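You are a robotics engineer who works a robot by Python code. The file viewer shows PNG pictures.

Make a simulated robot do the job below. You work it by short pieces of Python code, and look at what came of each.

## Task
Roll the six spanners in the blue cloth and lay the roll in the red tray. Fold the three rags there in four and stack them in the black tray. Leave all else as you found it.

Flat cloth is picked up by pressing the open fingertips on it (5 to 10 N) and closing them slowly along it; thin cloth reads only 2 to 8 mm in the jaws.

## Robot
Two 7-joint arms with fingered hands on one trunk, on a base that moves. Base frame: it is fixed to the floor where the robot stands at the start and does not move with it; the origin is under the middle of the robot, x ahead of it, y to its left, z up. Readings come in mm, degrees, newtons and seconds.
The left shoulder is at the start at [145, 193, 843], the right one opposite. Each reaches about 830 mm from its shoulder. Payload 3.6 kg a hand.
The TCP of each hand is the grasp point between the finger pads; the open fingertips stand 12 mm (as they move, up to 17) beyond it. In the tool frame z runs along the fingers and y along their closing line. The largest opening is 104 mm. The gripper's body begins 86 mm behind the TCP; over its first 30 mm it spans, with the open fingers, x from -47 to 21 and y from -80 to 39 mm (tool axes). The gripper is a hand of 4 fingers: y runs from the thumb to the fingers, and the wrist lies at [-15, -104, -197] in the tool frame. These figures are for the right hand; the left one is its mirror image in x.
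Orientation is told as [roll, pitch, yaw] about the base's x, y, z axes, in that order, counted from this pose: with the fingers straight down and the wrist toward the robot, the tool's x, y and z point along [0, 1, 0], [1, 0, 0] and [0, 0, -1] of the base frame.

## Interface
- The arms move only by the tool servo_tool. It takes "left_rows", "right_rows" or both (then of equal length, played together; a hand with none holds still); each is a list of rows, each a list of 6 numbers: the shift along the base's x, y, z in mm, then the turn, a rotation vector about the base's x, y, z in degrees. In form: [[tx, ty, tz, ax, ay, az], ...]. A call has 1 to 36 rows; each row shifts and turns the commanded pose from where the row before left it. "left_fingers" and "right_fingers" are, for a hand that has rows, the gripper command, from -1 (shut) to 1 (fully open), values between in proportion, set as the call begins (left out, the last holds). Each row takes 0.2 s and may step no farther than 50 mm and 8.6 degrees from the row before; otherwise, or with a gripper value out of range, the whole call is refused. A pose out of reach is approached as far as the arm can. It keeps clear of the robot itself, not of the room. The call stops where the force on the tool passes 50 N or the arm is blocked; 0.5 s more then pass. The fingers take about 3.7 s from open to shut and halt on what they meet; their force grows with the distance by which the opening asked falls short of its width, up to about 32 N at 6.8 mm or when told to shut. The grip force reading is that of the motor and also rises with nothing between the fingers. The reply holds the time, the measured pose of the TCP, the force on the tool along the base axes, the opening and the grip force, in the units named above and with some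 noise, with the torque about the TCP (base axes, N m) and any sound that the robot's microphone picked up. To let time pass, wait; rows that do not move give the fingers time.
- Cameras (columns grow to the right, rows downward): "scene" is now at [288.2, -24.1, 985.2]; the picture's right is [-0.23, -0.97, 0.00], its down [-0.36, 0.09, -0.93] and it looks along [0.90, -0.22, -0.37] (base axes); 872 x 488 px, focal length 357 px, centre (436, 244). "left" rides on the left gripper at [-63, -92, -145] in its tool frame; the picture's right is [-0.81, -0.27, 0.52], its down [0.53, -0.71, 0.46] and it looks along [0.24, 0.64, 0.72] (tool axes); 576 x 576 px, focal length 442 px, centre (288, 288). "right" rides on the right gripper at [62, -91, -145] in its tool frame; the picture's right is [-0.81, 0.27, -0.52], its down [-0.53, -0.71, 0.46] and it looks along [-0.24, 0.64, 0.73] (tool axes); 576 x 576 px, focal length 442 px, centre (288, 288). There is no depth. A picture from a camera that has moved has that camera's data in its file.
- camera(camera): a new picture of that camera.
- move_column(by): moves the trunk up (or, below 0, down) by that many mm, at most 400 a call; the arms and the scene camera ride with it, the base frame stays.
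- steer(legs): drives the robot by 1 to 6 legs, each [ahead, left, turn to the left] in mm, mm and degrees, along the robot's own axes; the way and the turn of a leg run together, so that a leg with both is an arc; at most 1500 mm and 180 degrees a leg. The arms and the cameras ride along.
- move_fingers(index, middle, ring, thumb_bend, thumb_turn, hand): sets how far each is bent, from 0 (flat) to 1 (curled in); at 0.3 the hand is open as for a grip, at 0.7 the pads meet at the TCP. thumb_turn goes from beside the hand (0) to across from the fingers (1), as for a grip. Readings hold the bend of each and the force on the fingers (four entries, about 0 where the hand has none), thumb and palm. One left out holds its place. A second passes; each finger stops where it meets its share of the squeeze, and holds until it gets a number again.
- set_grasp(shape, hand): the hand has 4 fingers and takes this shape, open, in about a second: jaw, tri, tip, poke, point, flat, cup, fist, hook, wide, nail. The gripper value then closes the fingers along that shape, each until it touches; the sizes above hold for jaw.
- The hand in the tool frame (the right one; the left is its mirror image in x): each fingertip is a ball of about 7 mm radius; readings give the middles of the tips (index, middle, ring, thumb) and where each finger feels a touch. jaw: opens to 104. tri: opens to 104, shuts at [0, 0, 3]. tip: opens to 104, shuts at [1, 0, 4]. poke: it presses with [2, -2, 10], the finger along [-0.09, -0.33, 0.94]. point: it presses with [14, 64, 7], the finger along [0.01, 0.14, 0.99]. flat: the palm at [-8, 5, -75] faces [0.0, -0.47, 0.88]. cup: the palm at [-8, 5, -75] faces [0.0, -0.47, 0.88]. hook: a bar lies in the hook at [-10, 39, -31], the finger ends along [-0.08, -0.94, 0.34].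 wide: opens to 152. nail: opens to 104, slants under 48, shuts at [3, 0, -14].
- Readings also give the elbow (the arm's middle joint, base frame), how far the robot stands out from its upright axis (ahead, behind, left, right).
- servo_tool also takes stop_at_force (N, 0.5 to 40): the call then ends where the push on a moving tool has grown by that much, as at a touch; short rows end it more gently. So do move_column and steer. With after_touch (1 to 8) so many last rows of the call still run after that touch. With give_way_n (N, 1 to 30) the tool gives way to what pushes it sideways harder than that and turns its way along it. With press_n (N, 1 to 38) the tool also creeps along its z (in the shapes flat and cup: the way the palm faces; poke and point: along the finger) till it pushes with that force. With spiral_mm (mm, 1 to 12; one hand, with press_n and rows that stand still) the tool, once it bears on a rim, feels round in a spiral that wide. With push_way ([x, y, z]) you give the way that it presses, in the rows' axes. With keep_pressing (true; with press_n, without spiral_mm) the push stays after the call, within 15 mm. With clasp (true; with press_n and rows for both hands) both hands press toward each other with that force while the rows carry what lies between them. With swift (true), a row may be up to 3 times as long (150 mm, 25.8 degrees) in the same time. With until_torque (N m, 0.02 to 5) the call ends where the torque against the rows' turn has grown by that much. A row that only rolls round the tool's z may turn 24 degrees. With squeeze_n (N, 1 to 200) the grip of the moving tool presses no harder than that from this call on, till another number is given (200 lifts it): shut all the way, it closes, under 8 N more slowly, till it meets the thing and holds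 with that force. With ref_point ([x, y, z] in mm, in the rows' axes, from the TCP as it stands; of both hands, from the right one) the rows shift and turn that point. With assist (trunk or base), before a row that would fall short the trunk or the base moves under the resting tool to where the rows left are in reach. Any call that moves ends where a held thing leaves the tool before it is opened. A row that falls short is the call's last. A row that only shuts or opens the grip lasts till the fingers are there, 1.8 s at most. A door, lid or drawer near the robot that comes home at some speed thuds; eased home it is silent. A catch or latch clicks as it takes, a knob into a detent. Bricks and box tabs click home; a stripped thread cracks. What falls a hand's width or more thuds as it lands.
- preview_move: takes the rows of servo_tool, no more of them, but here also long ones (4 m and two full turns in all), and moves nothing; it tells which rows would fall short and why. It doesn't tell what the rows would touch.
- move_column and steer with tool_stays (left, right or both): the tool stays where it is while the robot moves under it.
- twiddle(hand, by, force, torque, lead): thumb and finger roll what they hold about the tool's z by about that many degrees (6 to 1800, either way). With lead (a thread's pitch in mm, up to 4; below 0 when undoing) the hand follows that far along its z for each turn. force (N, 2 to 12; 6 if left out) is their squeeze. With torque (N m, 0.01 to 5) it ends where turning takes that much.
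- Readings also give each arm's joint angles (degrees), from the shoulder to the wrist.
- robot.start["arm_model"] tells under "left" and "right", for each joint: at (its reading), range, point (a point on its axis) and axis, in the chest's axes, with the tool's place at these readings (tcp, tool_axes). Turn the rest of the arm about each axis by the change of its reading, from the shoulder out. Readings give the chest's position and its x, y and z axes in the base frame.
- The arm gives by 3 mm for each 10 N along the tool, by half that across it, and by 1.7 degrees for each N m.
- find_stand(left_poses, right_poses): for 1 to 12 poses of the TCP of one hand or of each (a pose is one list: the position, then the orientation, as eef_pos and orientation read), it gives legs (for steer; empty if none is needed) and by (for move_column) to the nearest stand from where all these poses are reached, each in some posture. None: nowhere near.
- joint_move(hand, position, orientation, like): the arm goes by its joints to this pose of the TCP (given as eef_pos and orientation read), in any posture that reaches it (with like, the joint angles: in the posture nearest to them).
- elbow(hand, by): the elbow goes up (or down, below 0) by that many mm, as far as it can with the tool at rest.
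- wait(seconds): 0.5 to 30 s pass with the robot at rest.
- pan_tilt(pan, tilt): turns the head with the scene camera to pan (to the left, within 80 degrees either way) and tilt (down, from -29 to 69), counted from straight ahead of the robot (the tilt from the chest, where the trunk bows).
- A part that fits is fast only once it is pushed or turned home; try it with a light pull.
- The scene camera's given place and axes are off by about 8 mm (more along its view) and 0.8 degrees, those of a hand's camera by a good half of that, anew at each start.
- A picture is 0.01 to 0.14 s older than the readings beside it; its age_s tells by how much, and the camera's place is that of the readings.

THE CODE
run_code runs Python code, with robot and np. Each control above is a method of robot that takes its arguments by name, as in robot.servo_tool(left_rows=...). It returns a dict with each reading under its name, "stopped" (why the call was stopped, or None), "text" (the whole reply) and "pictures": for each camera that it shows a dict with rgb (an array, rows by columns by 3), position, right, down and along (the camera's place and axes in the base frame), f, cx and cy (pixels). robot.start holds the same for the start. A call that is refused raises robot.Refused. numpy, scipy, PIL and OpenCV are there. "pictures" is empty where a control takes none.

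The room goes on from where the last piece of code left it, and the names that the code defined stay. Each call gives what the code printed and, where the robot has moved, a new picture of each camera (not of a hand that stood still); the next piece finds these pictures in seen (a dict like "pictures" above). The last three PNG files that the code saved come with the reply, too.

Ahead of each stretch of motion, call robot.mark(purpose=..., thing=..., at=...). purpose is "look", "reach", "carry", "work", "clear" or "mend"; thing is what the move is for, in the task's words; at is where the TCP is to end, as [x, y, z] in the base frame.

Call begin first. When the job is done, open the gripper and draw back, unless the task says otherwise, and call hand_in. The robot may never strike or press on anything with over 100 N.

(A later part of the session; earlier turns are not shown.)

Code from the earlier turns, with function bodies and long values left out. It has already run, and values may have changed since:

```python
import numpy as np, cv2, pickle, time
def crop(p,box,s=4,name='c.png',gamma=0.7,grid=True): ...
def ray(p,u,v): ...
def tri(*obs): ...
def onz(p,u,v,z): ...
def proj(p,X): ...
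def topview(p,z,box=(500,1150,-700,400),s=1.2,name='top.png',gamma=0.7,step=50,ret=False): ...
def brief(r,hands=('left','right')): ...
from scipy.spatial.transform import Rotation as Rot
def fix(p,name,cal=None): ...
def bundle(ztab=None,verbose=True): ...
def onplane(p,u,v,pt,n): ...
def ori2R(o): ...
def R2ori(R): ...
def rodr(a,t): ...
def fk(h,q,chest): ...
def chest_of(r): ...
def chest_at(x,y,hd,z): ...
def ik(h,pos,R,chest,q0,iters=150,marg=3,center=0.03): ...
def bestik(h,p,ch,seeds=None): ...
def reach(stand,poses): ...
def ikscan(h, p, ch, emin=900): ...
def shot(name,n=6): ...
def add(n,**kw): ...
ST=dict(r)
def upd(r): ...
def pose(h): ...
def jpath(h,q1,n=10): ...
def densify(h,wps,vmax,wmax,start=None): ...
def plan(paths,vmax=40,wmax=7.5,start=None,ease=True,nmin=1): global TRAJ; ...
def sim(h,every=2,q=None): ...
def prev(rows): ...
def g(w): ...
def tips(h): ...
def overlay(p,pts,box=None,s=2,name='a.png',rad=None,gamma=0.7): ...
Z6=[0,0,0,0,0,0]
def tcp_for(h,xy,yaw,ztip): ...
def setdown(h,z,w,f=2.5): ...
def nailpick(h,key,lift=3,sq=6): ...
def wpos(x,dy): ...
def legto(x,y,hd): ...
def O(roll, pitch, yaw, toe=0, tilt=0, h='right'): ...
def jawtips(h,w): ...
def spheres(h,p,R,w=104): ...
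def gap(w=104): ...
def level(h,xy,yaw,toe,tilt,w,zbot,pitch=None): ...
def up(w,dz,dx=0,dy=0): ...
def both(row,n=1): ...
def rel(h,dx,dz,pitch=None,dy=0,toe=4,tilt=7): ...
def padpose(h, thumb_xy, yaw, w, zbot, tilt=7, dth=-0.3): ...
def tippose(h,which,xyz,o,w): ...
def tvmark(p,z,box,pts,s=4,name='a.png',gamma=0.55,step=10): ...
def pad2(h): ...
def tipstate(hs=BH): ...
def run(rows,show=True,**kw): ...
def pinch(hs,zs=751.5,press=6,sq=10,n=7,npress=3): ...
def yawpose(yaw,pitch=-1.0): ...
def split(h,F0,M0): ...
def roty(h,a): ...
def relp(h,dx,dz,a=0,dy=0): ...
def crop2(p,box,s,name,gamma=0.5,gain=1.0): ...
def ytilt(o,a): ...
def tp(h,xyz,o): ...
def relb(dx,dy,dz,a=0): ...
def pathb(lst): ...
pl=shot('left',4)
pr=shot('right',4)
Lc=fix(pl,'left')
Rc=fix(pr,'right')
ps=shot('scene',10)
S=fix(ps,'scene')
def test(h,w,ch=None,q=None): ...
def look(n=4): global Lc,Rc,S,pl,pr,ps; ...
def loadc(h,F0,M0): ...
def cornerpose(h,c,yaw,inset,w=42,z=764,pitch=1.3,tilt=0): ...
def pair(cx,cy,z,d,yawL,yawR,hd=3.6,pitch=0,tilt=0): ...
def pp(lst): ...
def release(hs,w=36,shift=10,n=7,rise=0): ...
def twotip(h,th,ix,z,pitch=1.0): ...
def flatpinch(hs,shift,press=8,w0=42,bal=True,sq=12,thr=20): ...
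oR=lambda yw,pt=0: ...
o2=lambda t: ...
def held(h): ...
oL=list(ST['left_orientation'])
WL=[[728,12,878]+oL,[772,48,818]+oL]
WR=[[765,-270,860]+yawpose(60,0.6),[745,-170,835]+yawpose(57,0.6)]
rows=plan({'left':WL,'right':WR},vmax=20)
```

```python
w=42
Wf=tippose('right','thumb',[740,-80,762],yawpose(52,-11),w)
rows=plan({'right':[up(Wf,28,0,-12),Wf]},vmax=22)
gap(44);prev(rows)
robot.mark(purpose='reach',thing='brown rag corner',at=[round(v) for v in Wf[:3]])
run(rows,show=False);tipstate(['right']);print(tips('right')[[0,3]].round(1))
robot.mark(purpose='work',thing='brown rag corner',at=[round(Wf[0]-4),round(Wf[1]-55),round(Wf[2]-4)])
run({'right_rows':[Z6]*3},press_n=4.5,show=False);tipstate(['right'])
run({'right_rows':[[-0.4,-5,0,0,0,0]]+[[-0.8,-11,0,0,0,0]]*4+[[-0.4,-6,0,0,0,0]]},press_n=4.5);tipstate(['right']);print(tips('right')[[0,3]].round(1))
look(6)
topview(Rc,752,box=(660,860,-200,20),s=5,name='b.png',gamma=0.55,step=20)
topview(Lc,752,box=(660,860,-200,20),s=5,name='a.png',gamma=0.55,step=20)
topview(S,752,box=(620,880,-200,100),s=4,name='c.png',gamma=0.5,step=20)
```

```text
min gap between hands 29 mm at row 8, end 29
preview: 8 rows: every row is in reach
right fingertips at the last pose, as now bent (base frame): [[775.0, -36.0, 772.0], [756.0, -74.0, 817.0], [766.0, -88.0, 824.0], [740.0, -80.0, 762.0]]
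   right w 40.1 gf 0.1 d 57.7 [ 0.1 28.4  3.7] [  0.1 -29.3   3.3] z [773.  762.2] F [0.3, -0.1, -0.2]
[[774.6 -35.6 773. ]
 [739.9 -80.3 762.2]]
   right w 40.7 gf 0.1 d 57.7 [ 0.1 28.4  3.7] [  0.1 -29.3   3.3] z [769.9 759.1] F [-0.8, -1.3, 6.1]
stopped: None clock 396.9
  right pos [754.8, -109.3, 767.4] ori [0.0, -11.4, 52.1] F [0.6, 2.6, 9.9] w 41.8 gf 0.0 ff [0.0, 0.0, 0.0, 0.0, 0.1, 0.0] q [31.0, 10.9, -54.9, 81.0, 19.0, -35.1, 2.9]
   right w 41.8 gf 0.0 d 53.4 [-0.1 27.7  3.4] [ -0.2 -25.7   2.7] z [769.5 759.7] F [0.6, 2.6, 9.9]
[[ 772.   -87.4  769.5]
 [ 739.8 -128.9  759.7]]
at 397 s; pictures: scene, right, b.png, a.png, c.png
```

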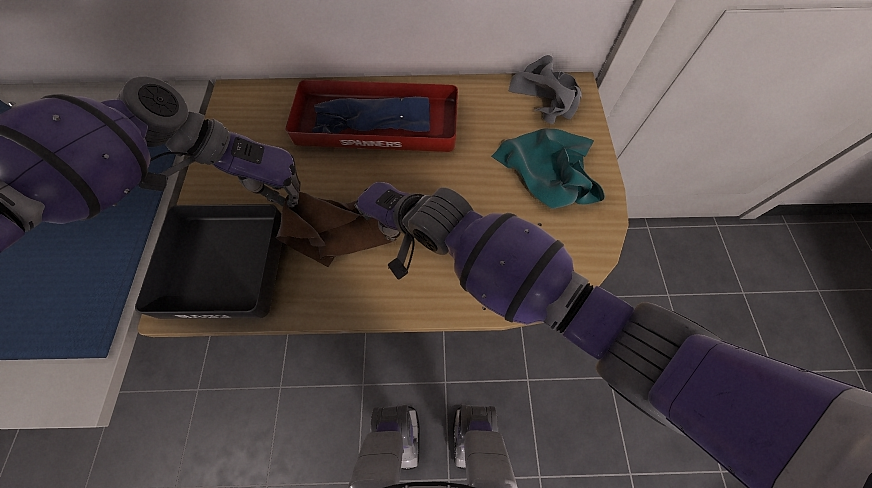

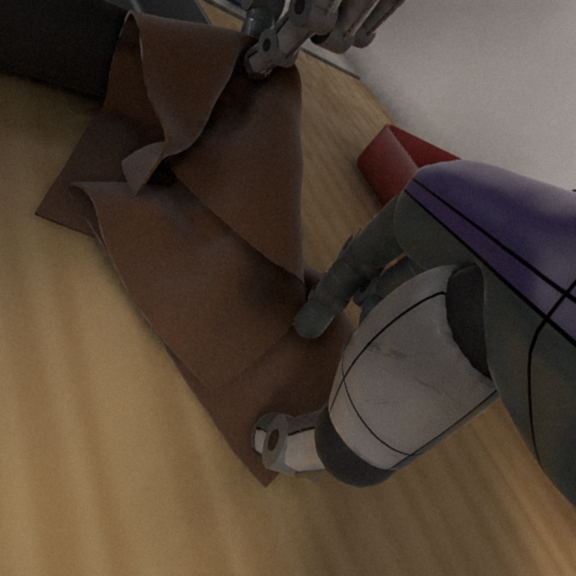

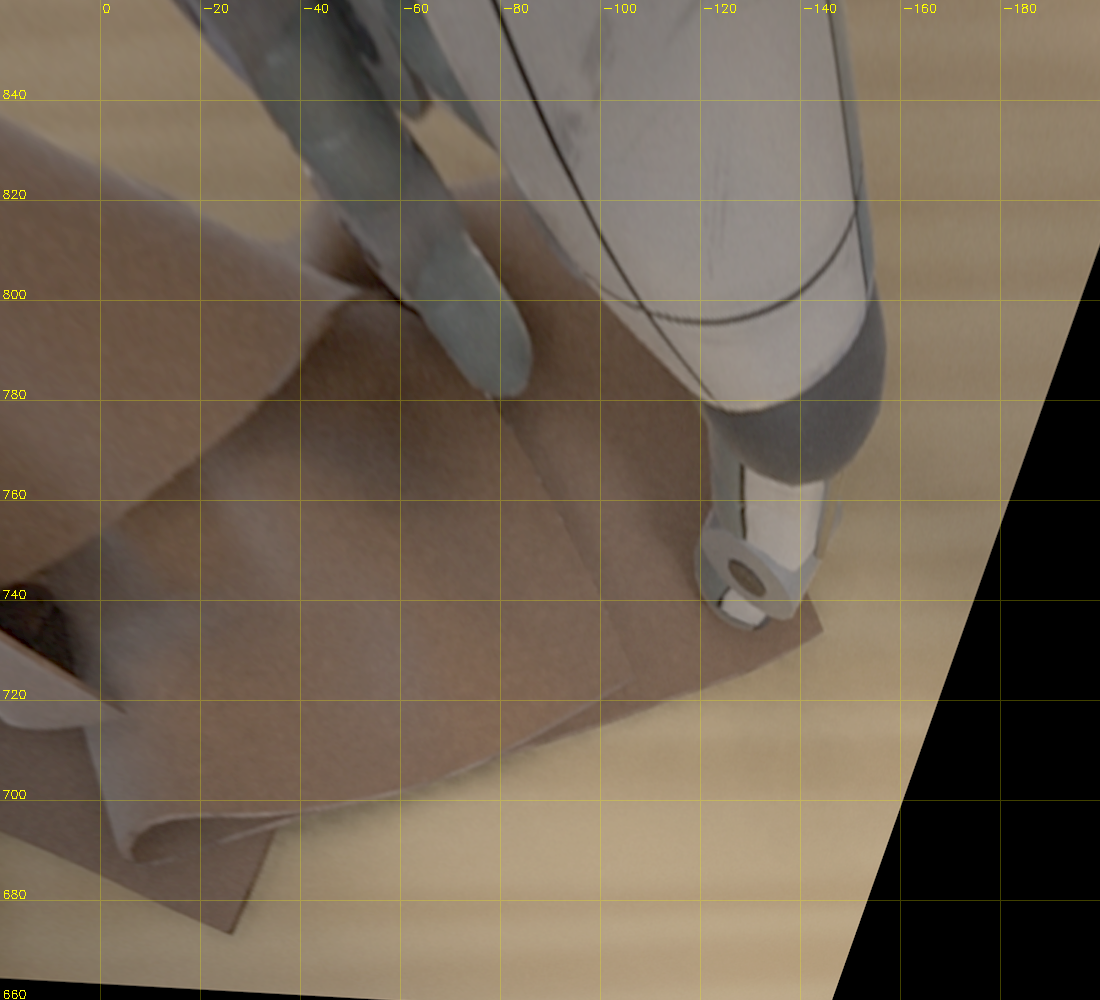

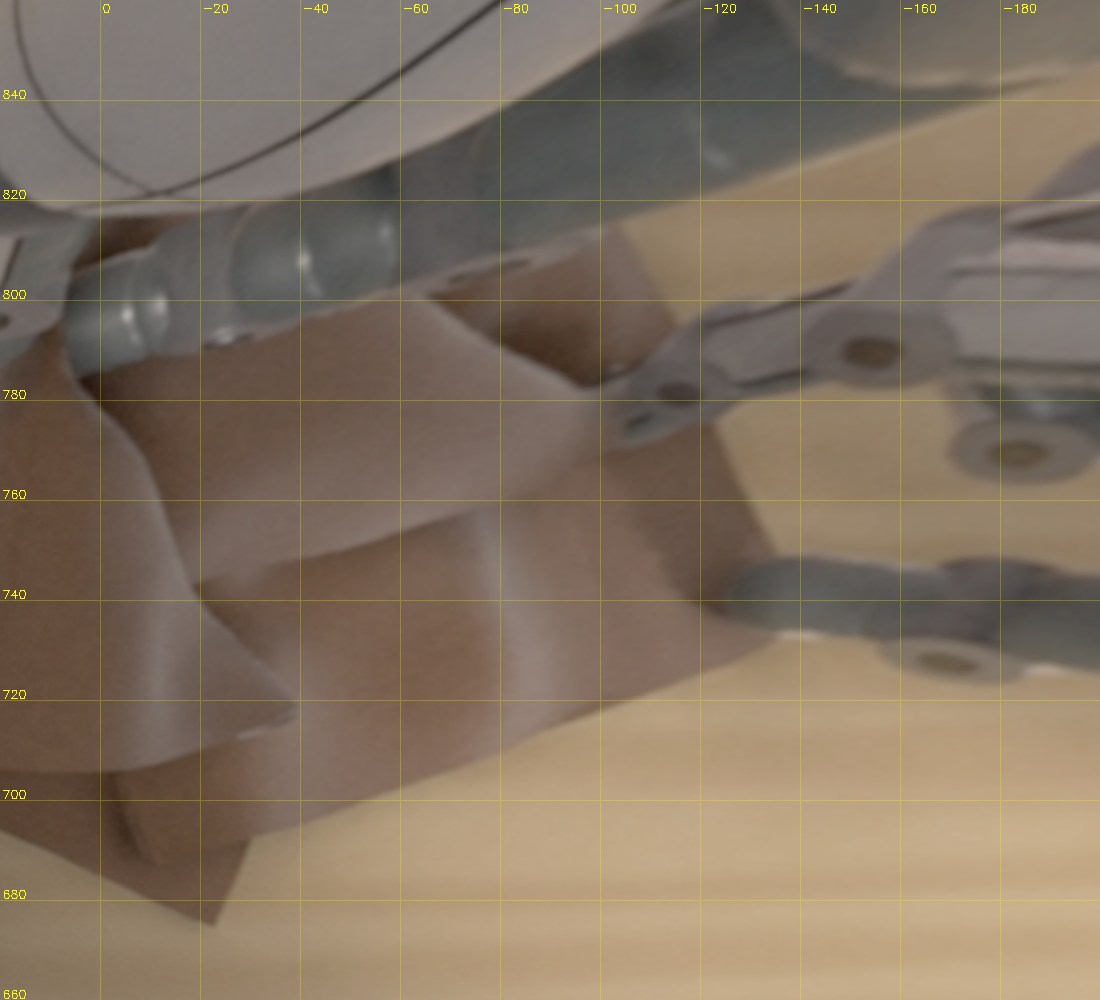

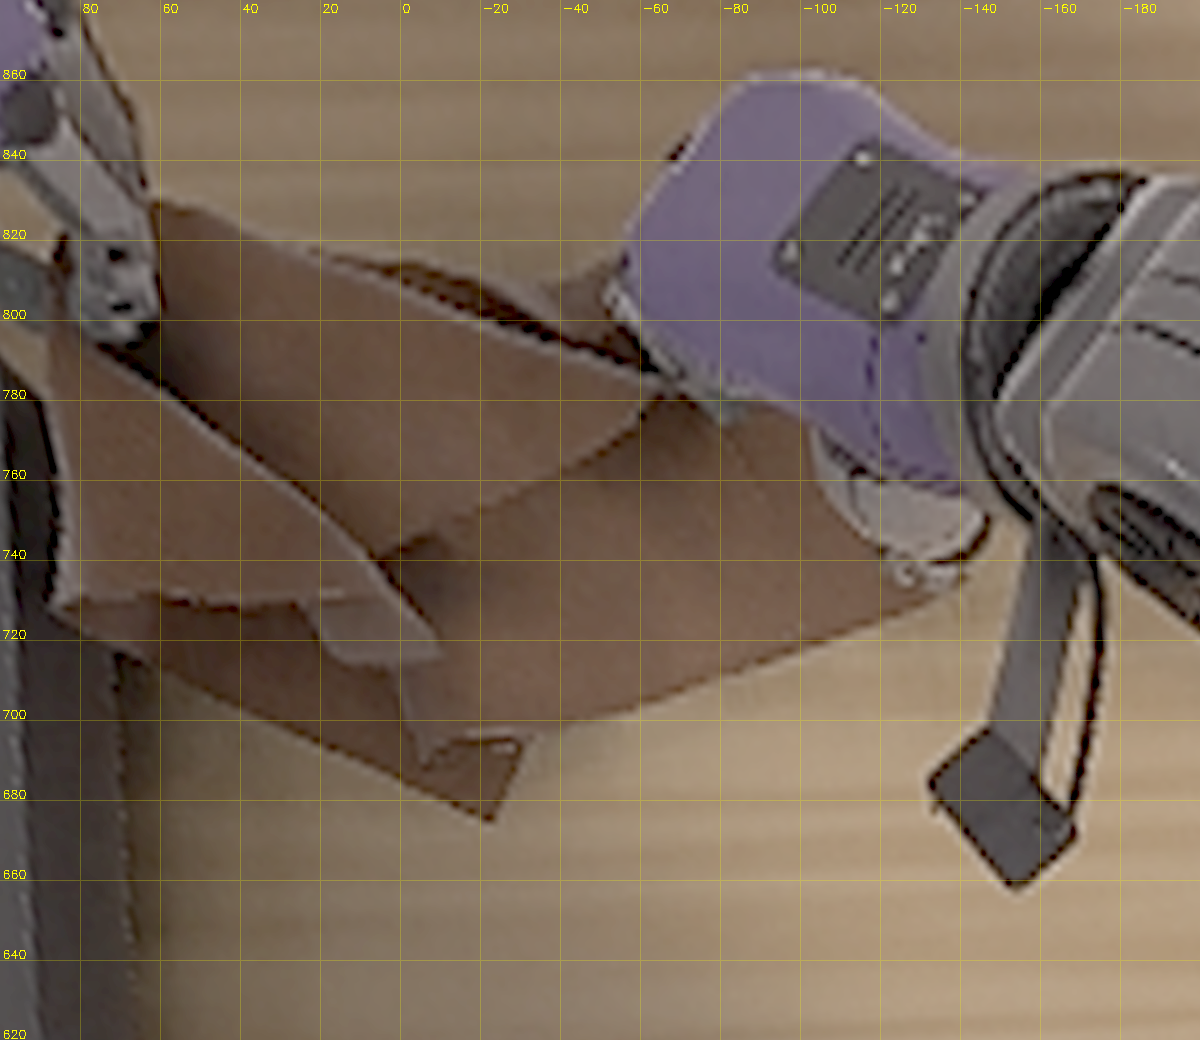

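```python
print([ (j['range']) for j in robot.start['arm_model']['left']['joints']] if 'joints' in robot.start['arm_model']['left'] else robot.start['arm_model']['left'])
for yaw in (10,-20,-45):
  for tilt in (45,70,90):
    test('left',[760,-90,860]+O(0,0,yaw,0,tilt,'left'))
for yaw in (10,40):
    test('right',[770,-170,1085]+yawpose(yaw,0))
```

```text
{'at': [168.67, 49.66, -60.87, 110.24, 96.85, -115.18, 61.42], 'range': [[-66.0, 170.0], [-23.0, 147.0], [-147.0, 147.0], [2.0, 144.0], [-164.0, 164.0], [-115.0, 115.0], [-172.0, 172.0]], 'point': [[20.0, 124.6, 0.0], [20.0, 192.6, 0.0], [31.9, 264.0, 59.4], [49.6, 413.9, 219.8], [15.5, 355.9, 289.2], [-56.8, 200.4, 383.8], [-2.2, 200.3, 376.9]], 'axis': [[0.0, -1.0, 0.0], [-0.9805, 0.0, 0.1965], [-0.1272, -0.7623, -0.6347], [0.9294, -0.3151, 0.1923], [0.3691, 0.7942, -0.4827], [-0.1102, -0.4783, -0.8712], [-0.9922, 0.0013, 0.1248]], 'slides': [False, False, False, False, False, False, False], 'tcp': [157.5, 185.1, 321.3], 'tool_axes': [[0.0013, 1.0, 0.0], [0.6968, -0.0009, 0.7173], [0.7173, -0.001, -0.6968]]}
left [760. -90. 860. -45.   0.  10.] e0.1 [  72.   57. -113.  106.  142.   23.  -12.] el [ 510.  217. 1183.] wr [631.  40. 989.] sh [ 365.  -39. 1290.]
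left [760. -90. 860. -70.   0.  10.] e0.0 [  5.  24.  -8.  88. 103. -37. -12.] el [ 349.   84. 1003.] wr [624.  79. 913.] sh [ 365.  -39. 1290.]
left [760. -90. 860. -90.   0.  10.] e0.0 [ 11.   8.  10.  68. 111. -62. -25.] el [379.   8. 981.] wr [623.  86. 845.] sh [ 365.  -39. 1290.]
left [760. -90. 860. -45.   0. -20.] e0.0 [ 32.  44. -41.  87. 100. -43. -11.] el [ 449.  171. 1074.] wr [713.  87. 989.] sh [ 365.  -39. 1290.]
left [760. -90. 860. -70.  -0. -20.] e0.0 [ 28.  25. -15.  61. 107. -72. -25.] el [ 461.   92. 1022.] wr [727. 125. 913.] sh [ 365.  -39. 1290.]
left [760. -90. 860. -90.   0. -20.] e1.3 [ 51.  14.   0.   4. 101. -95. -46.] el [ 570.   50. 1070.] wr [730. 131. 843.] sh [ 365.  -39. 1290.]
left [760. -90. 860. -45.   0. -45.] e0.0 [ 45.  34. -41.  65. 104. -71. -34.] el [ 518.  127. 1072.] wr [792.  90. 989.] sh [ 365.  -39. 1290.]
left [760. -90. 860. -70.   0. -45.] e7.2 [ 61.  14. -33.   7. 105. -97. -53.] el [ 588.   50. 1089.] wr [814. 117. 920.] sh [ 365.  -39. 1290.]
left [760. -90. 860. -90.   0. -45.] e44.5 [  57.   15.  -41.    7.  124. -104.  -42.] el [ 574.   53. 1075.] wr [786. 119. 890.] sh [ 365.  -39. 1290.]
right [ 770. -170. 1085.    0.    0.   10.] e6.0 [  37.  -21.  -28.  119.  -23. -113.   10.] el [ 523. -290. 1040.] wr [ 667. -205. 1277.] sh [ 389. -424. 1290.]
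right [ 770. -170. 1085.    0.    0.   40.] e0.0 [ 84.  28. -71. 119.  52. -82.  48.] el [ 673. -527. 1207.] wr [ 700. -249. 1282.] sh [ 389. -424. 1290.]
at 397 s; pictures: none, as the robot has not moved
```

```python
oL=list(ST['left_orientation'])
WL=[[772,50,835]+oL,[752,66,880]+O(0,0,-66,0,12,'left'),[715,80,915]+O(0,0,-35,0,35,'left')]
rowsL=plan({'left':WL},vmax=25);rowsL['left_rows']=[Z6]*2+rowsL['left_rows']
gap(50);prev(rowsL);sim('left',4)
robot.mark(purpose='clear',thing='brown rag',at=[715,80,915])
run(rowsL,left_fingers=g(56))
def pivot(h,which,o,n=4,press=4.5,shift=(0,0,0),**kw):
    p,R=pose(h);t=tips(h)[{'index':0,'thumb':3}[which]]
    rv=np.degrees((Rot.from_matrix(ori2R(o))*Rot.from_matrix(R).inv()).as_rotvec())
    return run({h+'_rows':[list(np.array(shift)/n)+list(rv/n)]*n},press_n=press,ref_point=list(map(float,t-p)),show=False,**kw)
robot.mark(purpose='reach',thing='brown rag corner',at=[762,-113,762])
pivot('right','thumb',yawpose(36,0.0),n=4,press=4.5);tipstate(['right']);print(tips('right')[[0,3]].round(1))
look(4)
topview(Rc,752,box=(660,860,-200,20),s=5,name='b.png',gamma=0.55,step=20)
```

```text
min gap between hands 77 mm at row 0, end 145
preview: 11 rows: every row is in reach
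left fingertips at the last pose, as now bent (base frame): [[718.0, 73.0, 914.0], [737.0, 114.0, 958.0], [746.0, 130.0, 954.0], [708.0, 84.0, 913.0]]
4 tcp [751.  66. 881.] e0 [ 52.  56. -54.  78. 106. -66. -63.] wr [ 760.  185. 1070.] el [ 484.  216. 1151.]
8 tcp [719.  79. 913.] e0 [ 40.  65. -45.  81. 121. -62. -42.] wr [ 710.  238. 1070.] el [ 436.  239. 1165.]
9 tcp [715.  80. 915.] e0 [ 37.  66. -43.  82. 122. -61. -40.] wr [ 701.  243. 1068.] el [ 429.  241. 1166.]
stopped: None clock 400.2
  left pos [715.7, 80.0, 914.9] ori [-35.0, 0.1, -34.8] F [-0.3, -0.7, 0.1] w 55.2 gf 0.1 ff [0.0, 0.0, 0.0, 0.0, 0.0, 0.0] q [43.5, 67.7, -52.2, 81.8, 126.7, -58.2, -41.8]
   right w 45.1 gf 0.0 d 61.5 [ 0.1 28.2  4. ] [ -0.5 -33.3   3.1] z [758.3 759.5] F [-0.4, 0.5, 2.3]
[[ 782.9 -101.4  758.3]
 [ 733.4 -137.9  759.5]]
at 402 s; pictures: scene, right, left, b.png
```

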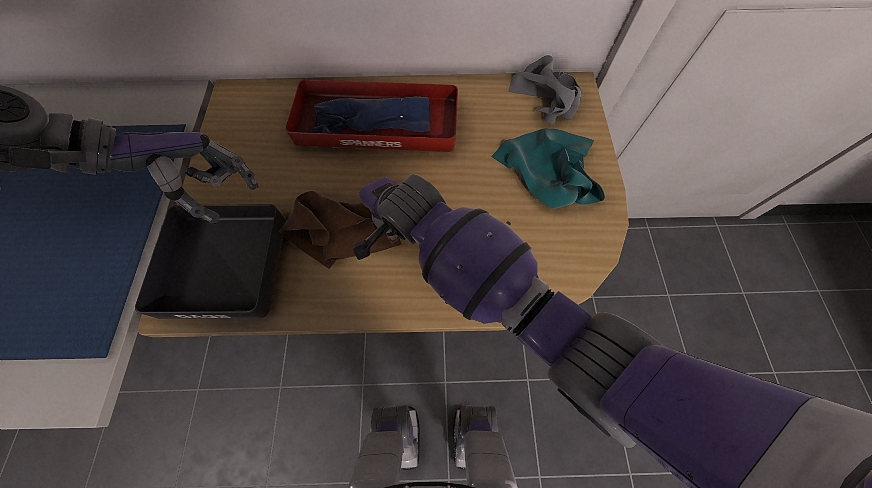

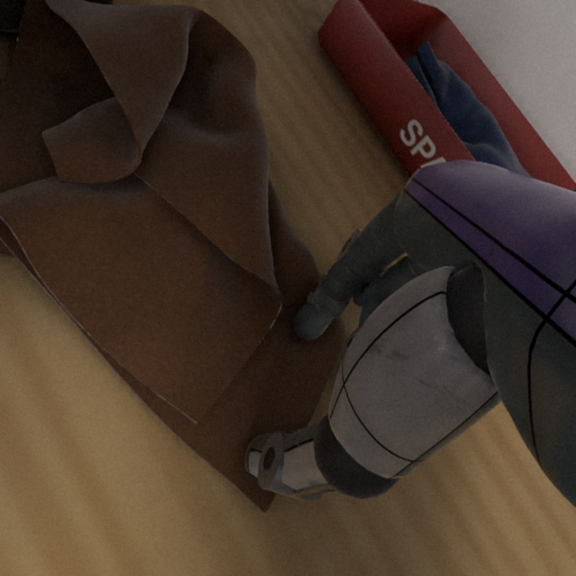

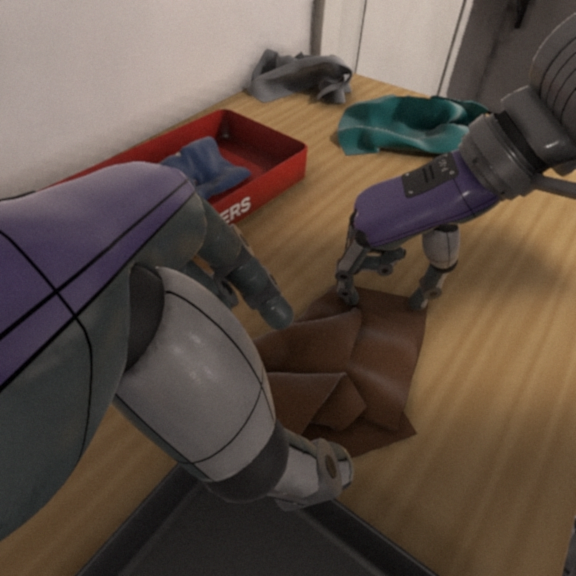

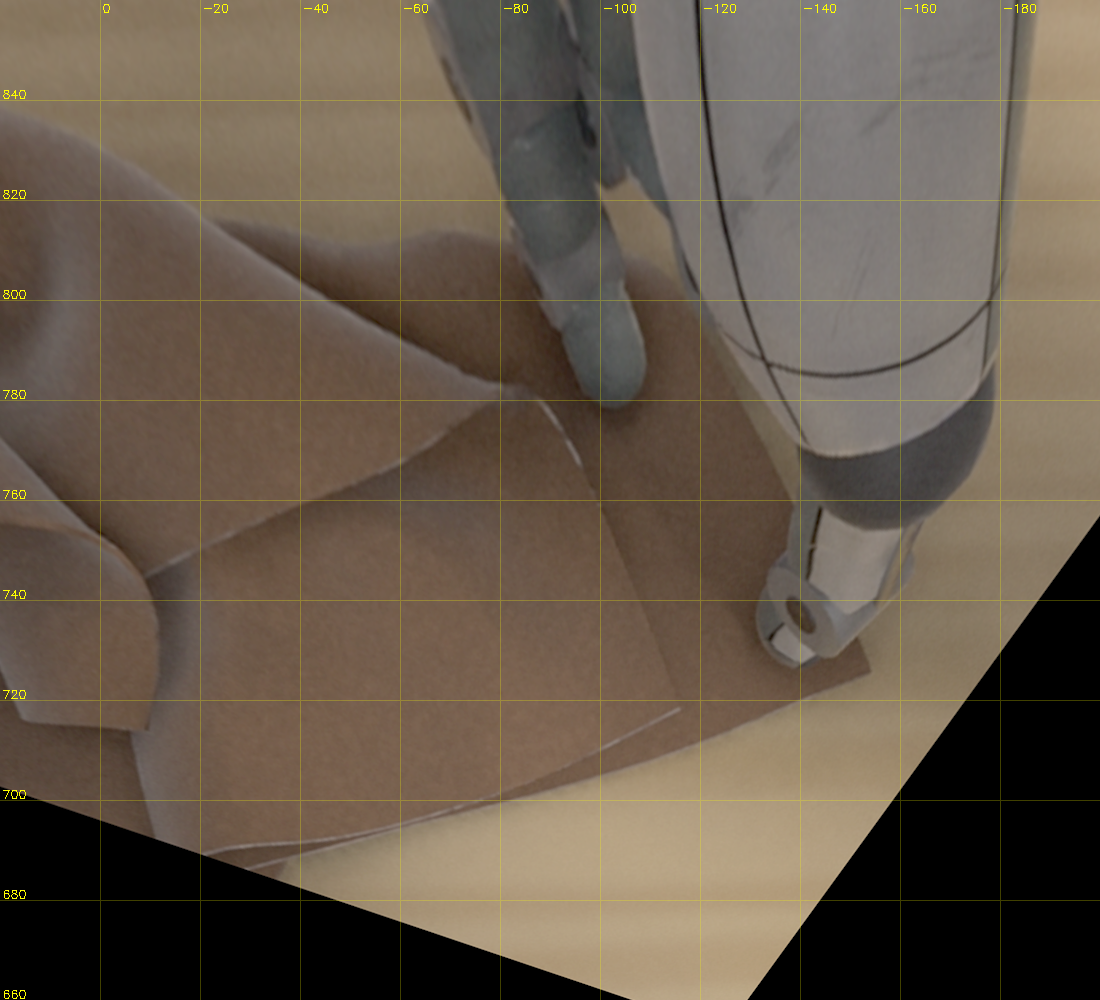

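```python
robot.mark(purpose='work',thing='brown rag corner',at=[768,-112,762])
flatpinch(['right'],shift=10,press=8,w0=44,bal=False)
print(held('right'))
look(3)
```

```text
load {'right': (-21, 6.8)}
   right w 42.2 gf 0.1 d 57.9 [ 0.1 28.2  4. ] [  0.3 -29.7   3.7] z [758.1 758.6] F [-1.7, -1.0, 9.1]
   right w 8.6 gf 2.2 d 15.4 [1.7 5.9 1.5] [-1.  -9.3  1.3] z [759.8 760. ] F [-2.3, -1.1, 10.2]
   right w 6.5 gf 11.9 d 15.1 [2.2 5.4 2.7] [-1.  -9.3  1.3] z [759.  760.4] F [-1.4, -1.0, 5.6]
True
at 406 s; pictures: scene, right
```

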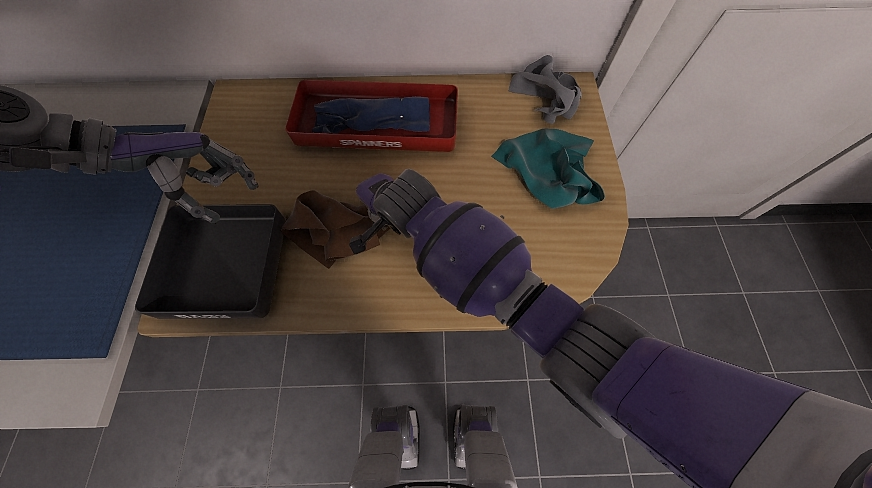

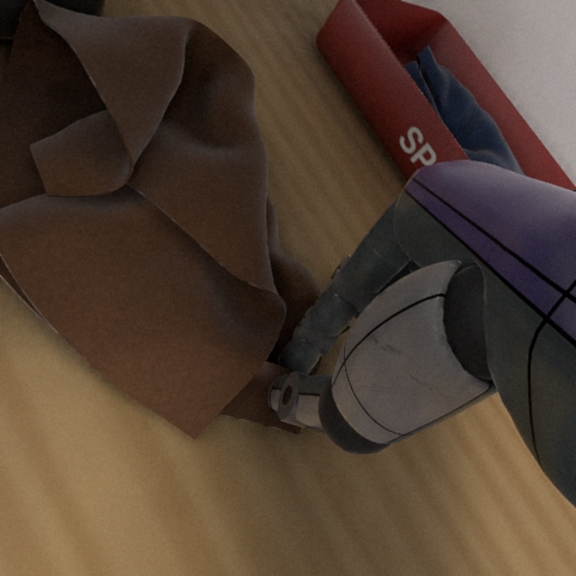

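```python
p=pose('right')[0]
WR=[[p[0]+2,p[1]-8,p[2]+60]+yawpose(36,0),[780,-165,950]+O(0,0,30,0,10),[785,-195,1072]+O(0,0,22,0,22)]
rows=plan({'right':WR},vmax=24)
gap(56);prev(rows);sim('right',4)
robot.mark(purpose='carry',thing='brown rag',at=[785,-195,1072])
run(rows);tipstate(['right'])
look(4)
crop2(ps,(300,100,520,300),5,'a.png',gamma=0.55,gain=1.1)
```

```text
min gap between hands 139 mm at row 2, end 265
preview: 14 rows: every row is in reach
right fingertips at the last pose, as now bent (base frame): [[790.0, -190.0, 1068.0], [794.0, -224.0, 1121.0], [799.0, -241.0, 1121.0], [777.0, -198.0, 1068.0]]
4 tcp [ 771. -126.  847.] e0 [ 33.   6. -47.  94.   9. -67.  19.] wr [ 698. -204. 1043.] el [ 517. -426. 1004.]
8 tcp [ 779. -162.  940.] e0 [ 38.  12. -41. 109.  22. -80.  25.] wr [ 713. -255. 1132.] el [ 544. -461. 1020.]
12 tcp [ 784. -187. 1035.] e0 [ 46.  17. -35. 118.  35. -89.  37.] wr [ 720. -300. 1218.] el [ 579. -489. 1050.]
14 tcp [ 785. -195. 1072.] e0 [ 51.  20. -34. 120.  42. -91.  44.] wr [ 721. -315. 1249.] el [ 596. -505. 1069.]
stopped: None clock 408.9
  right pos [784.7, -195.1, 1070.7] ori [21.9, 0.0, 21.9] F [-0.3, -0.5, -0.6] w 5.2 gf 11.7 ff [0.0, 0.0, 0.0, 0.1, 0.0, 0.0] q [47.0, 15.1, -29.2, 120.2, 37.7, -95.3, 39.0]
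   right w 5.2 gf 11.7 d 13.8 [2.2 5.4 2.7] [ 0.  -8.2  2.3] z [1069.  1068.6] F [-0.3, -0.5, -0.6]
at 411 s; pictures: scene, right, a.png
```

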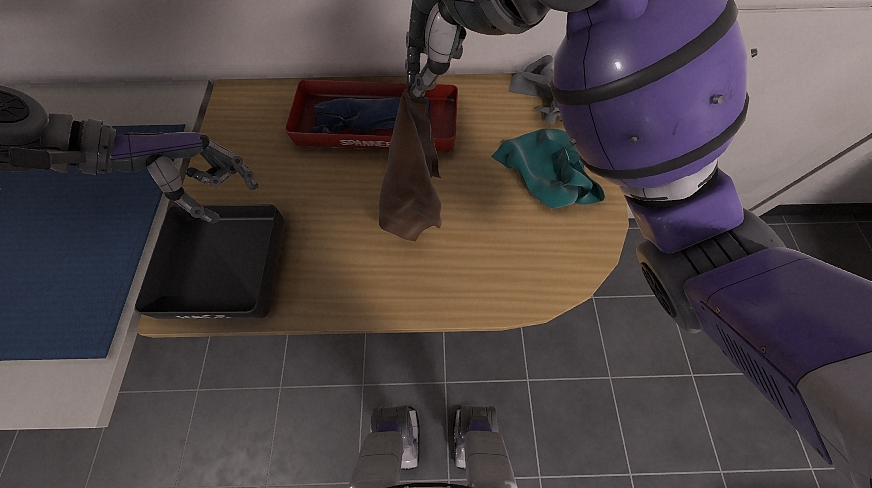

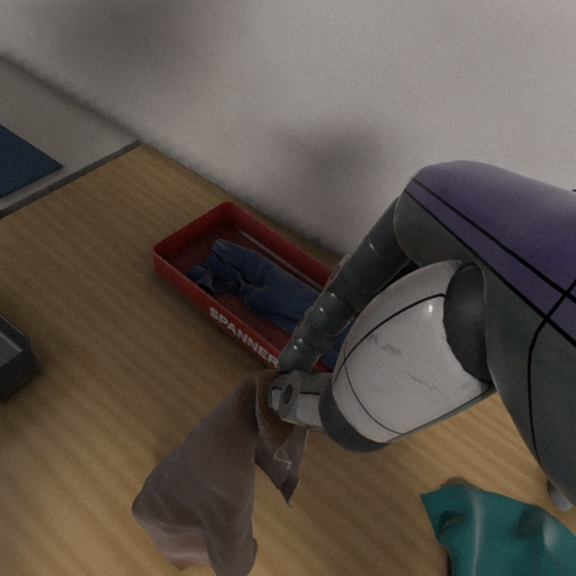

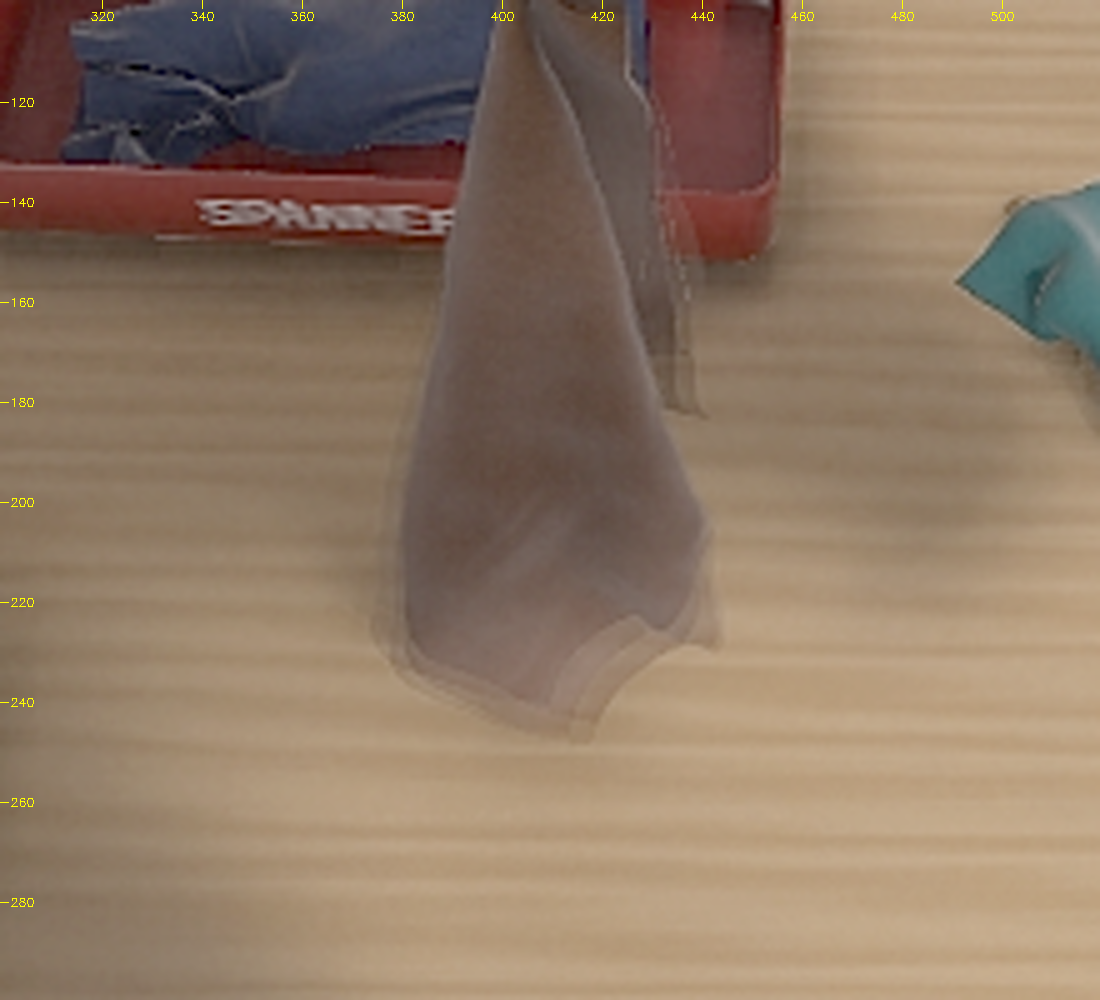

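```python
look(1)
crop2(ps,(340,70,480,260),6,'a.png',gamma=0.55,gain=1.1)
crop2(pl,(200,0,576,420),2.6,'b.png',gamma=0.55,gain=1.1)
crop2(pr,(100,350,340,576),4.5,'c.png',gamma=0.55,gain=1.1)
```

```text
at 414 s; pictures: a.png, b.png, c.png
```

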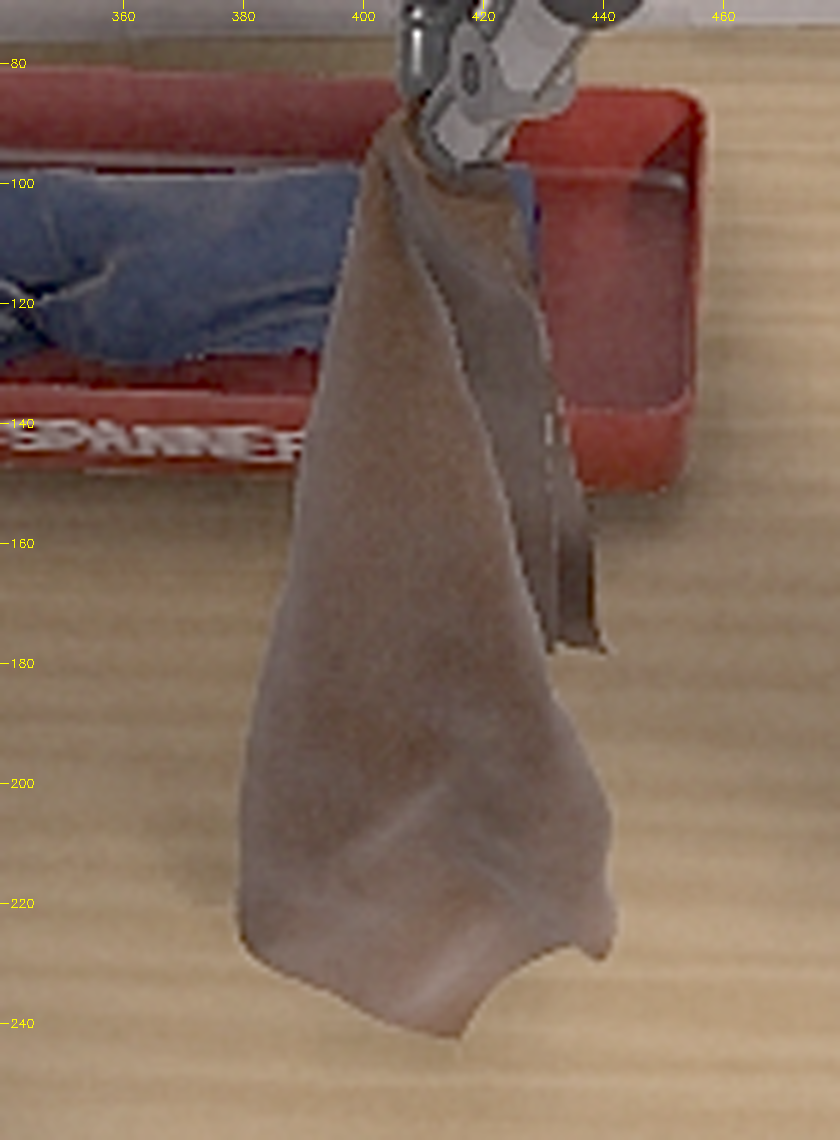

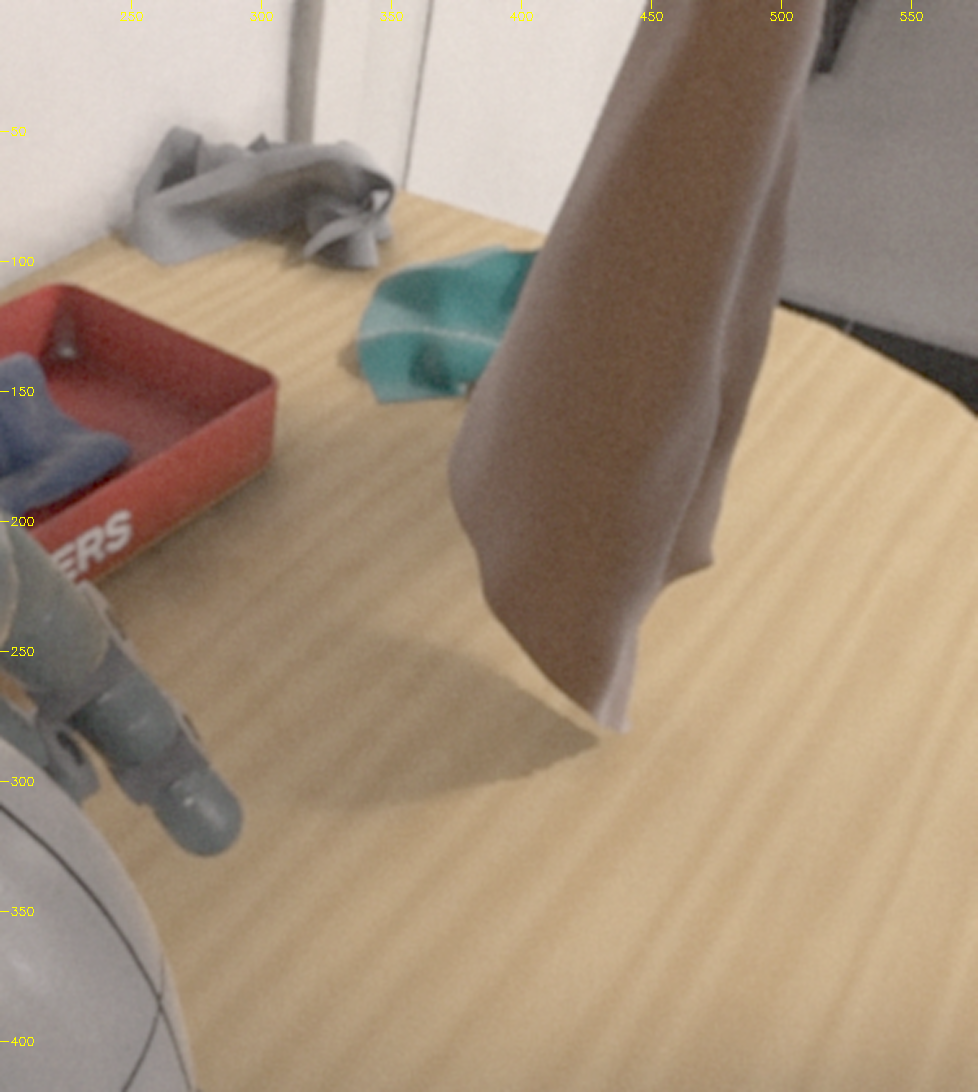

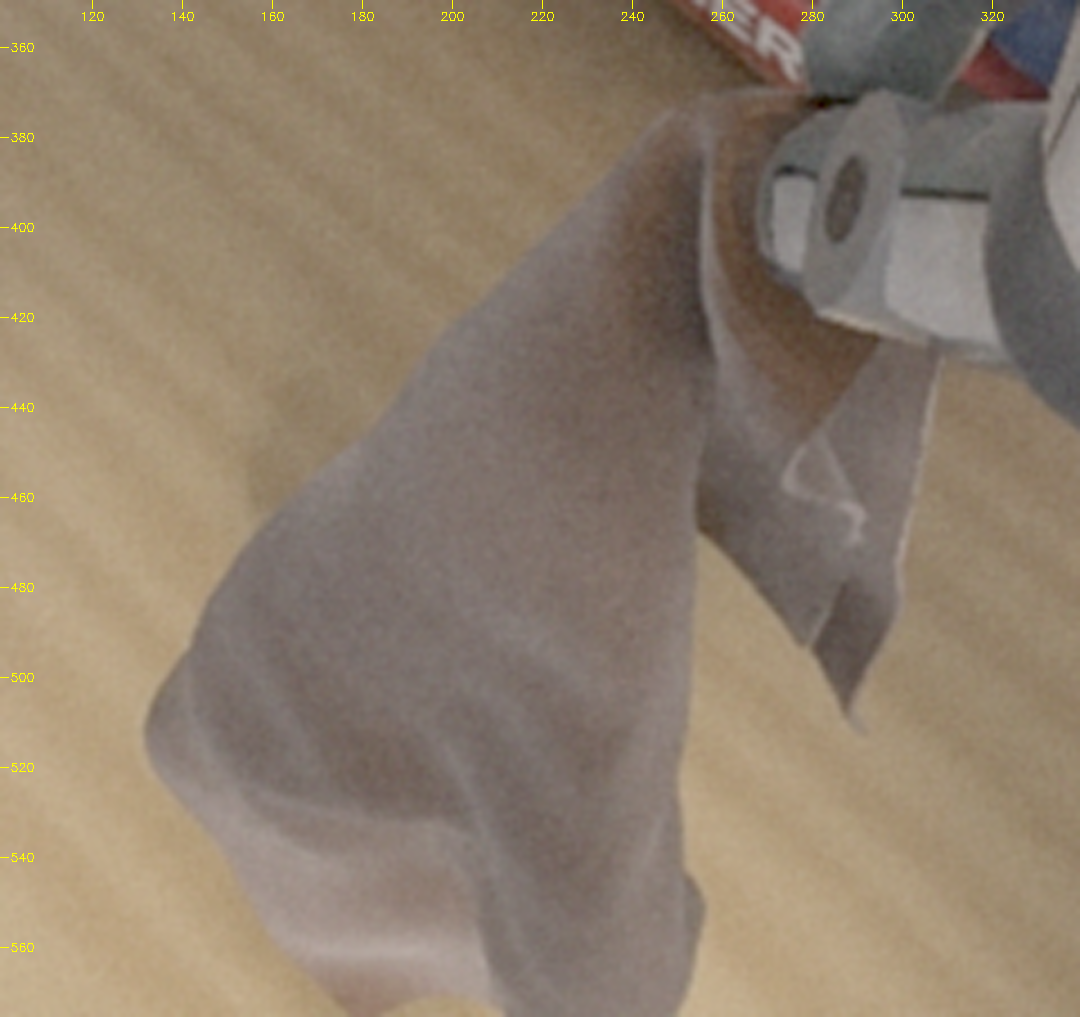

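```python
P0=pose('right')[0]
for nm,ob in dict(a=[(S,431,178),(Rc,278,493)],b=[(S,440.5,178.5),(Rc,292,513)],c=[(S,440,229),(Lc,473,217)],d=[(S,416,242),(Lc,440,281)],e=[(S,380,226),(Lc,387,232)],e2=[(S,380,226),(Rc,132,512)],x=[(S,429,119),(Rc,281,447)],f=[(S,441,206),(Rc,256,552)]).items():
    X,e=tri(*ob);print(nm,X,e,'dist',np.linalg.norm(X-P0).round())
print(S['position'],Lc['position'],Rc['position'])
look(1)
crop2(ps,(340,70,480,260),6,'a.png',gamma=0.55,gain=1.1)
crop2(pr,(100,350,340,576),4.5,'c.png',gamma=0.55,gain=1.1)
```

```text
a [ 809.3 -207.8  850. ] [1.9, 1.9] dist 222.0
b [ 801.9 -224.9  860.8] [2.4, 2.4] dist 213.0
c [ 733.2 -225.2  808.1] [0.4, 0.4] dist 269.0
d [ 729.8 -180.8  756.1] [0.4, 0.4] dist 320.0
e [ 753.1 -121.8  820.5] [22.5, 22.5] dist 263.0
e2 [ 730.5 -124.2  814.9] [1.8, 1.8] dist 271.0
x [ 773.7 -207.3 1027.2] [2.2, 2.2] dist 46.0
f [ 772.5 -223.9  819.9] [1.2, 1.2] dist 253.0
[ 460.46427404 -238.32030879 1361.61868309] [ 663.88067308  158.08182561 1065.07024889] [ 700.13036522 -223.52825245 1225.02215576]
at 414 s; pictures: a.png, c.png
```

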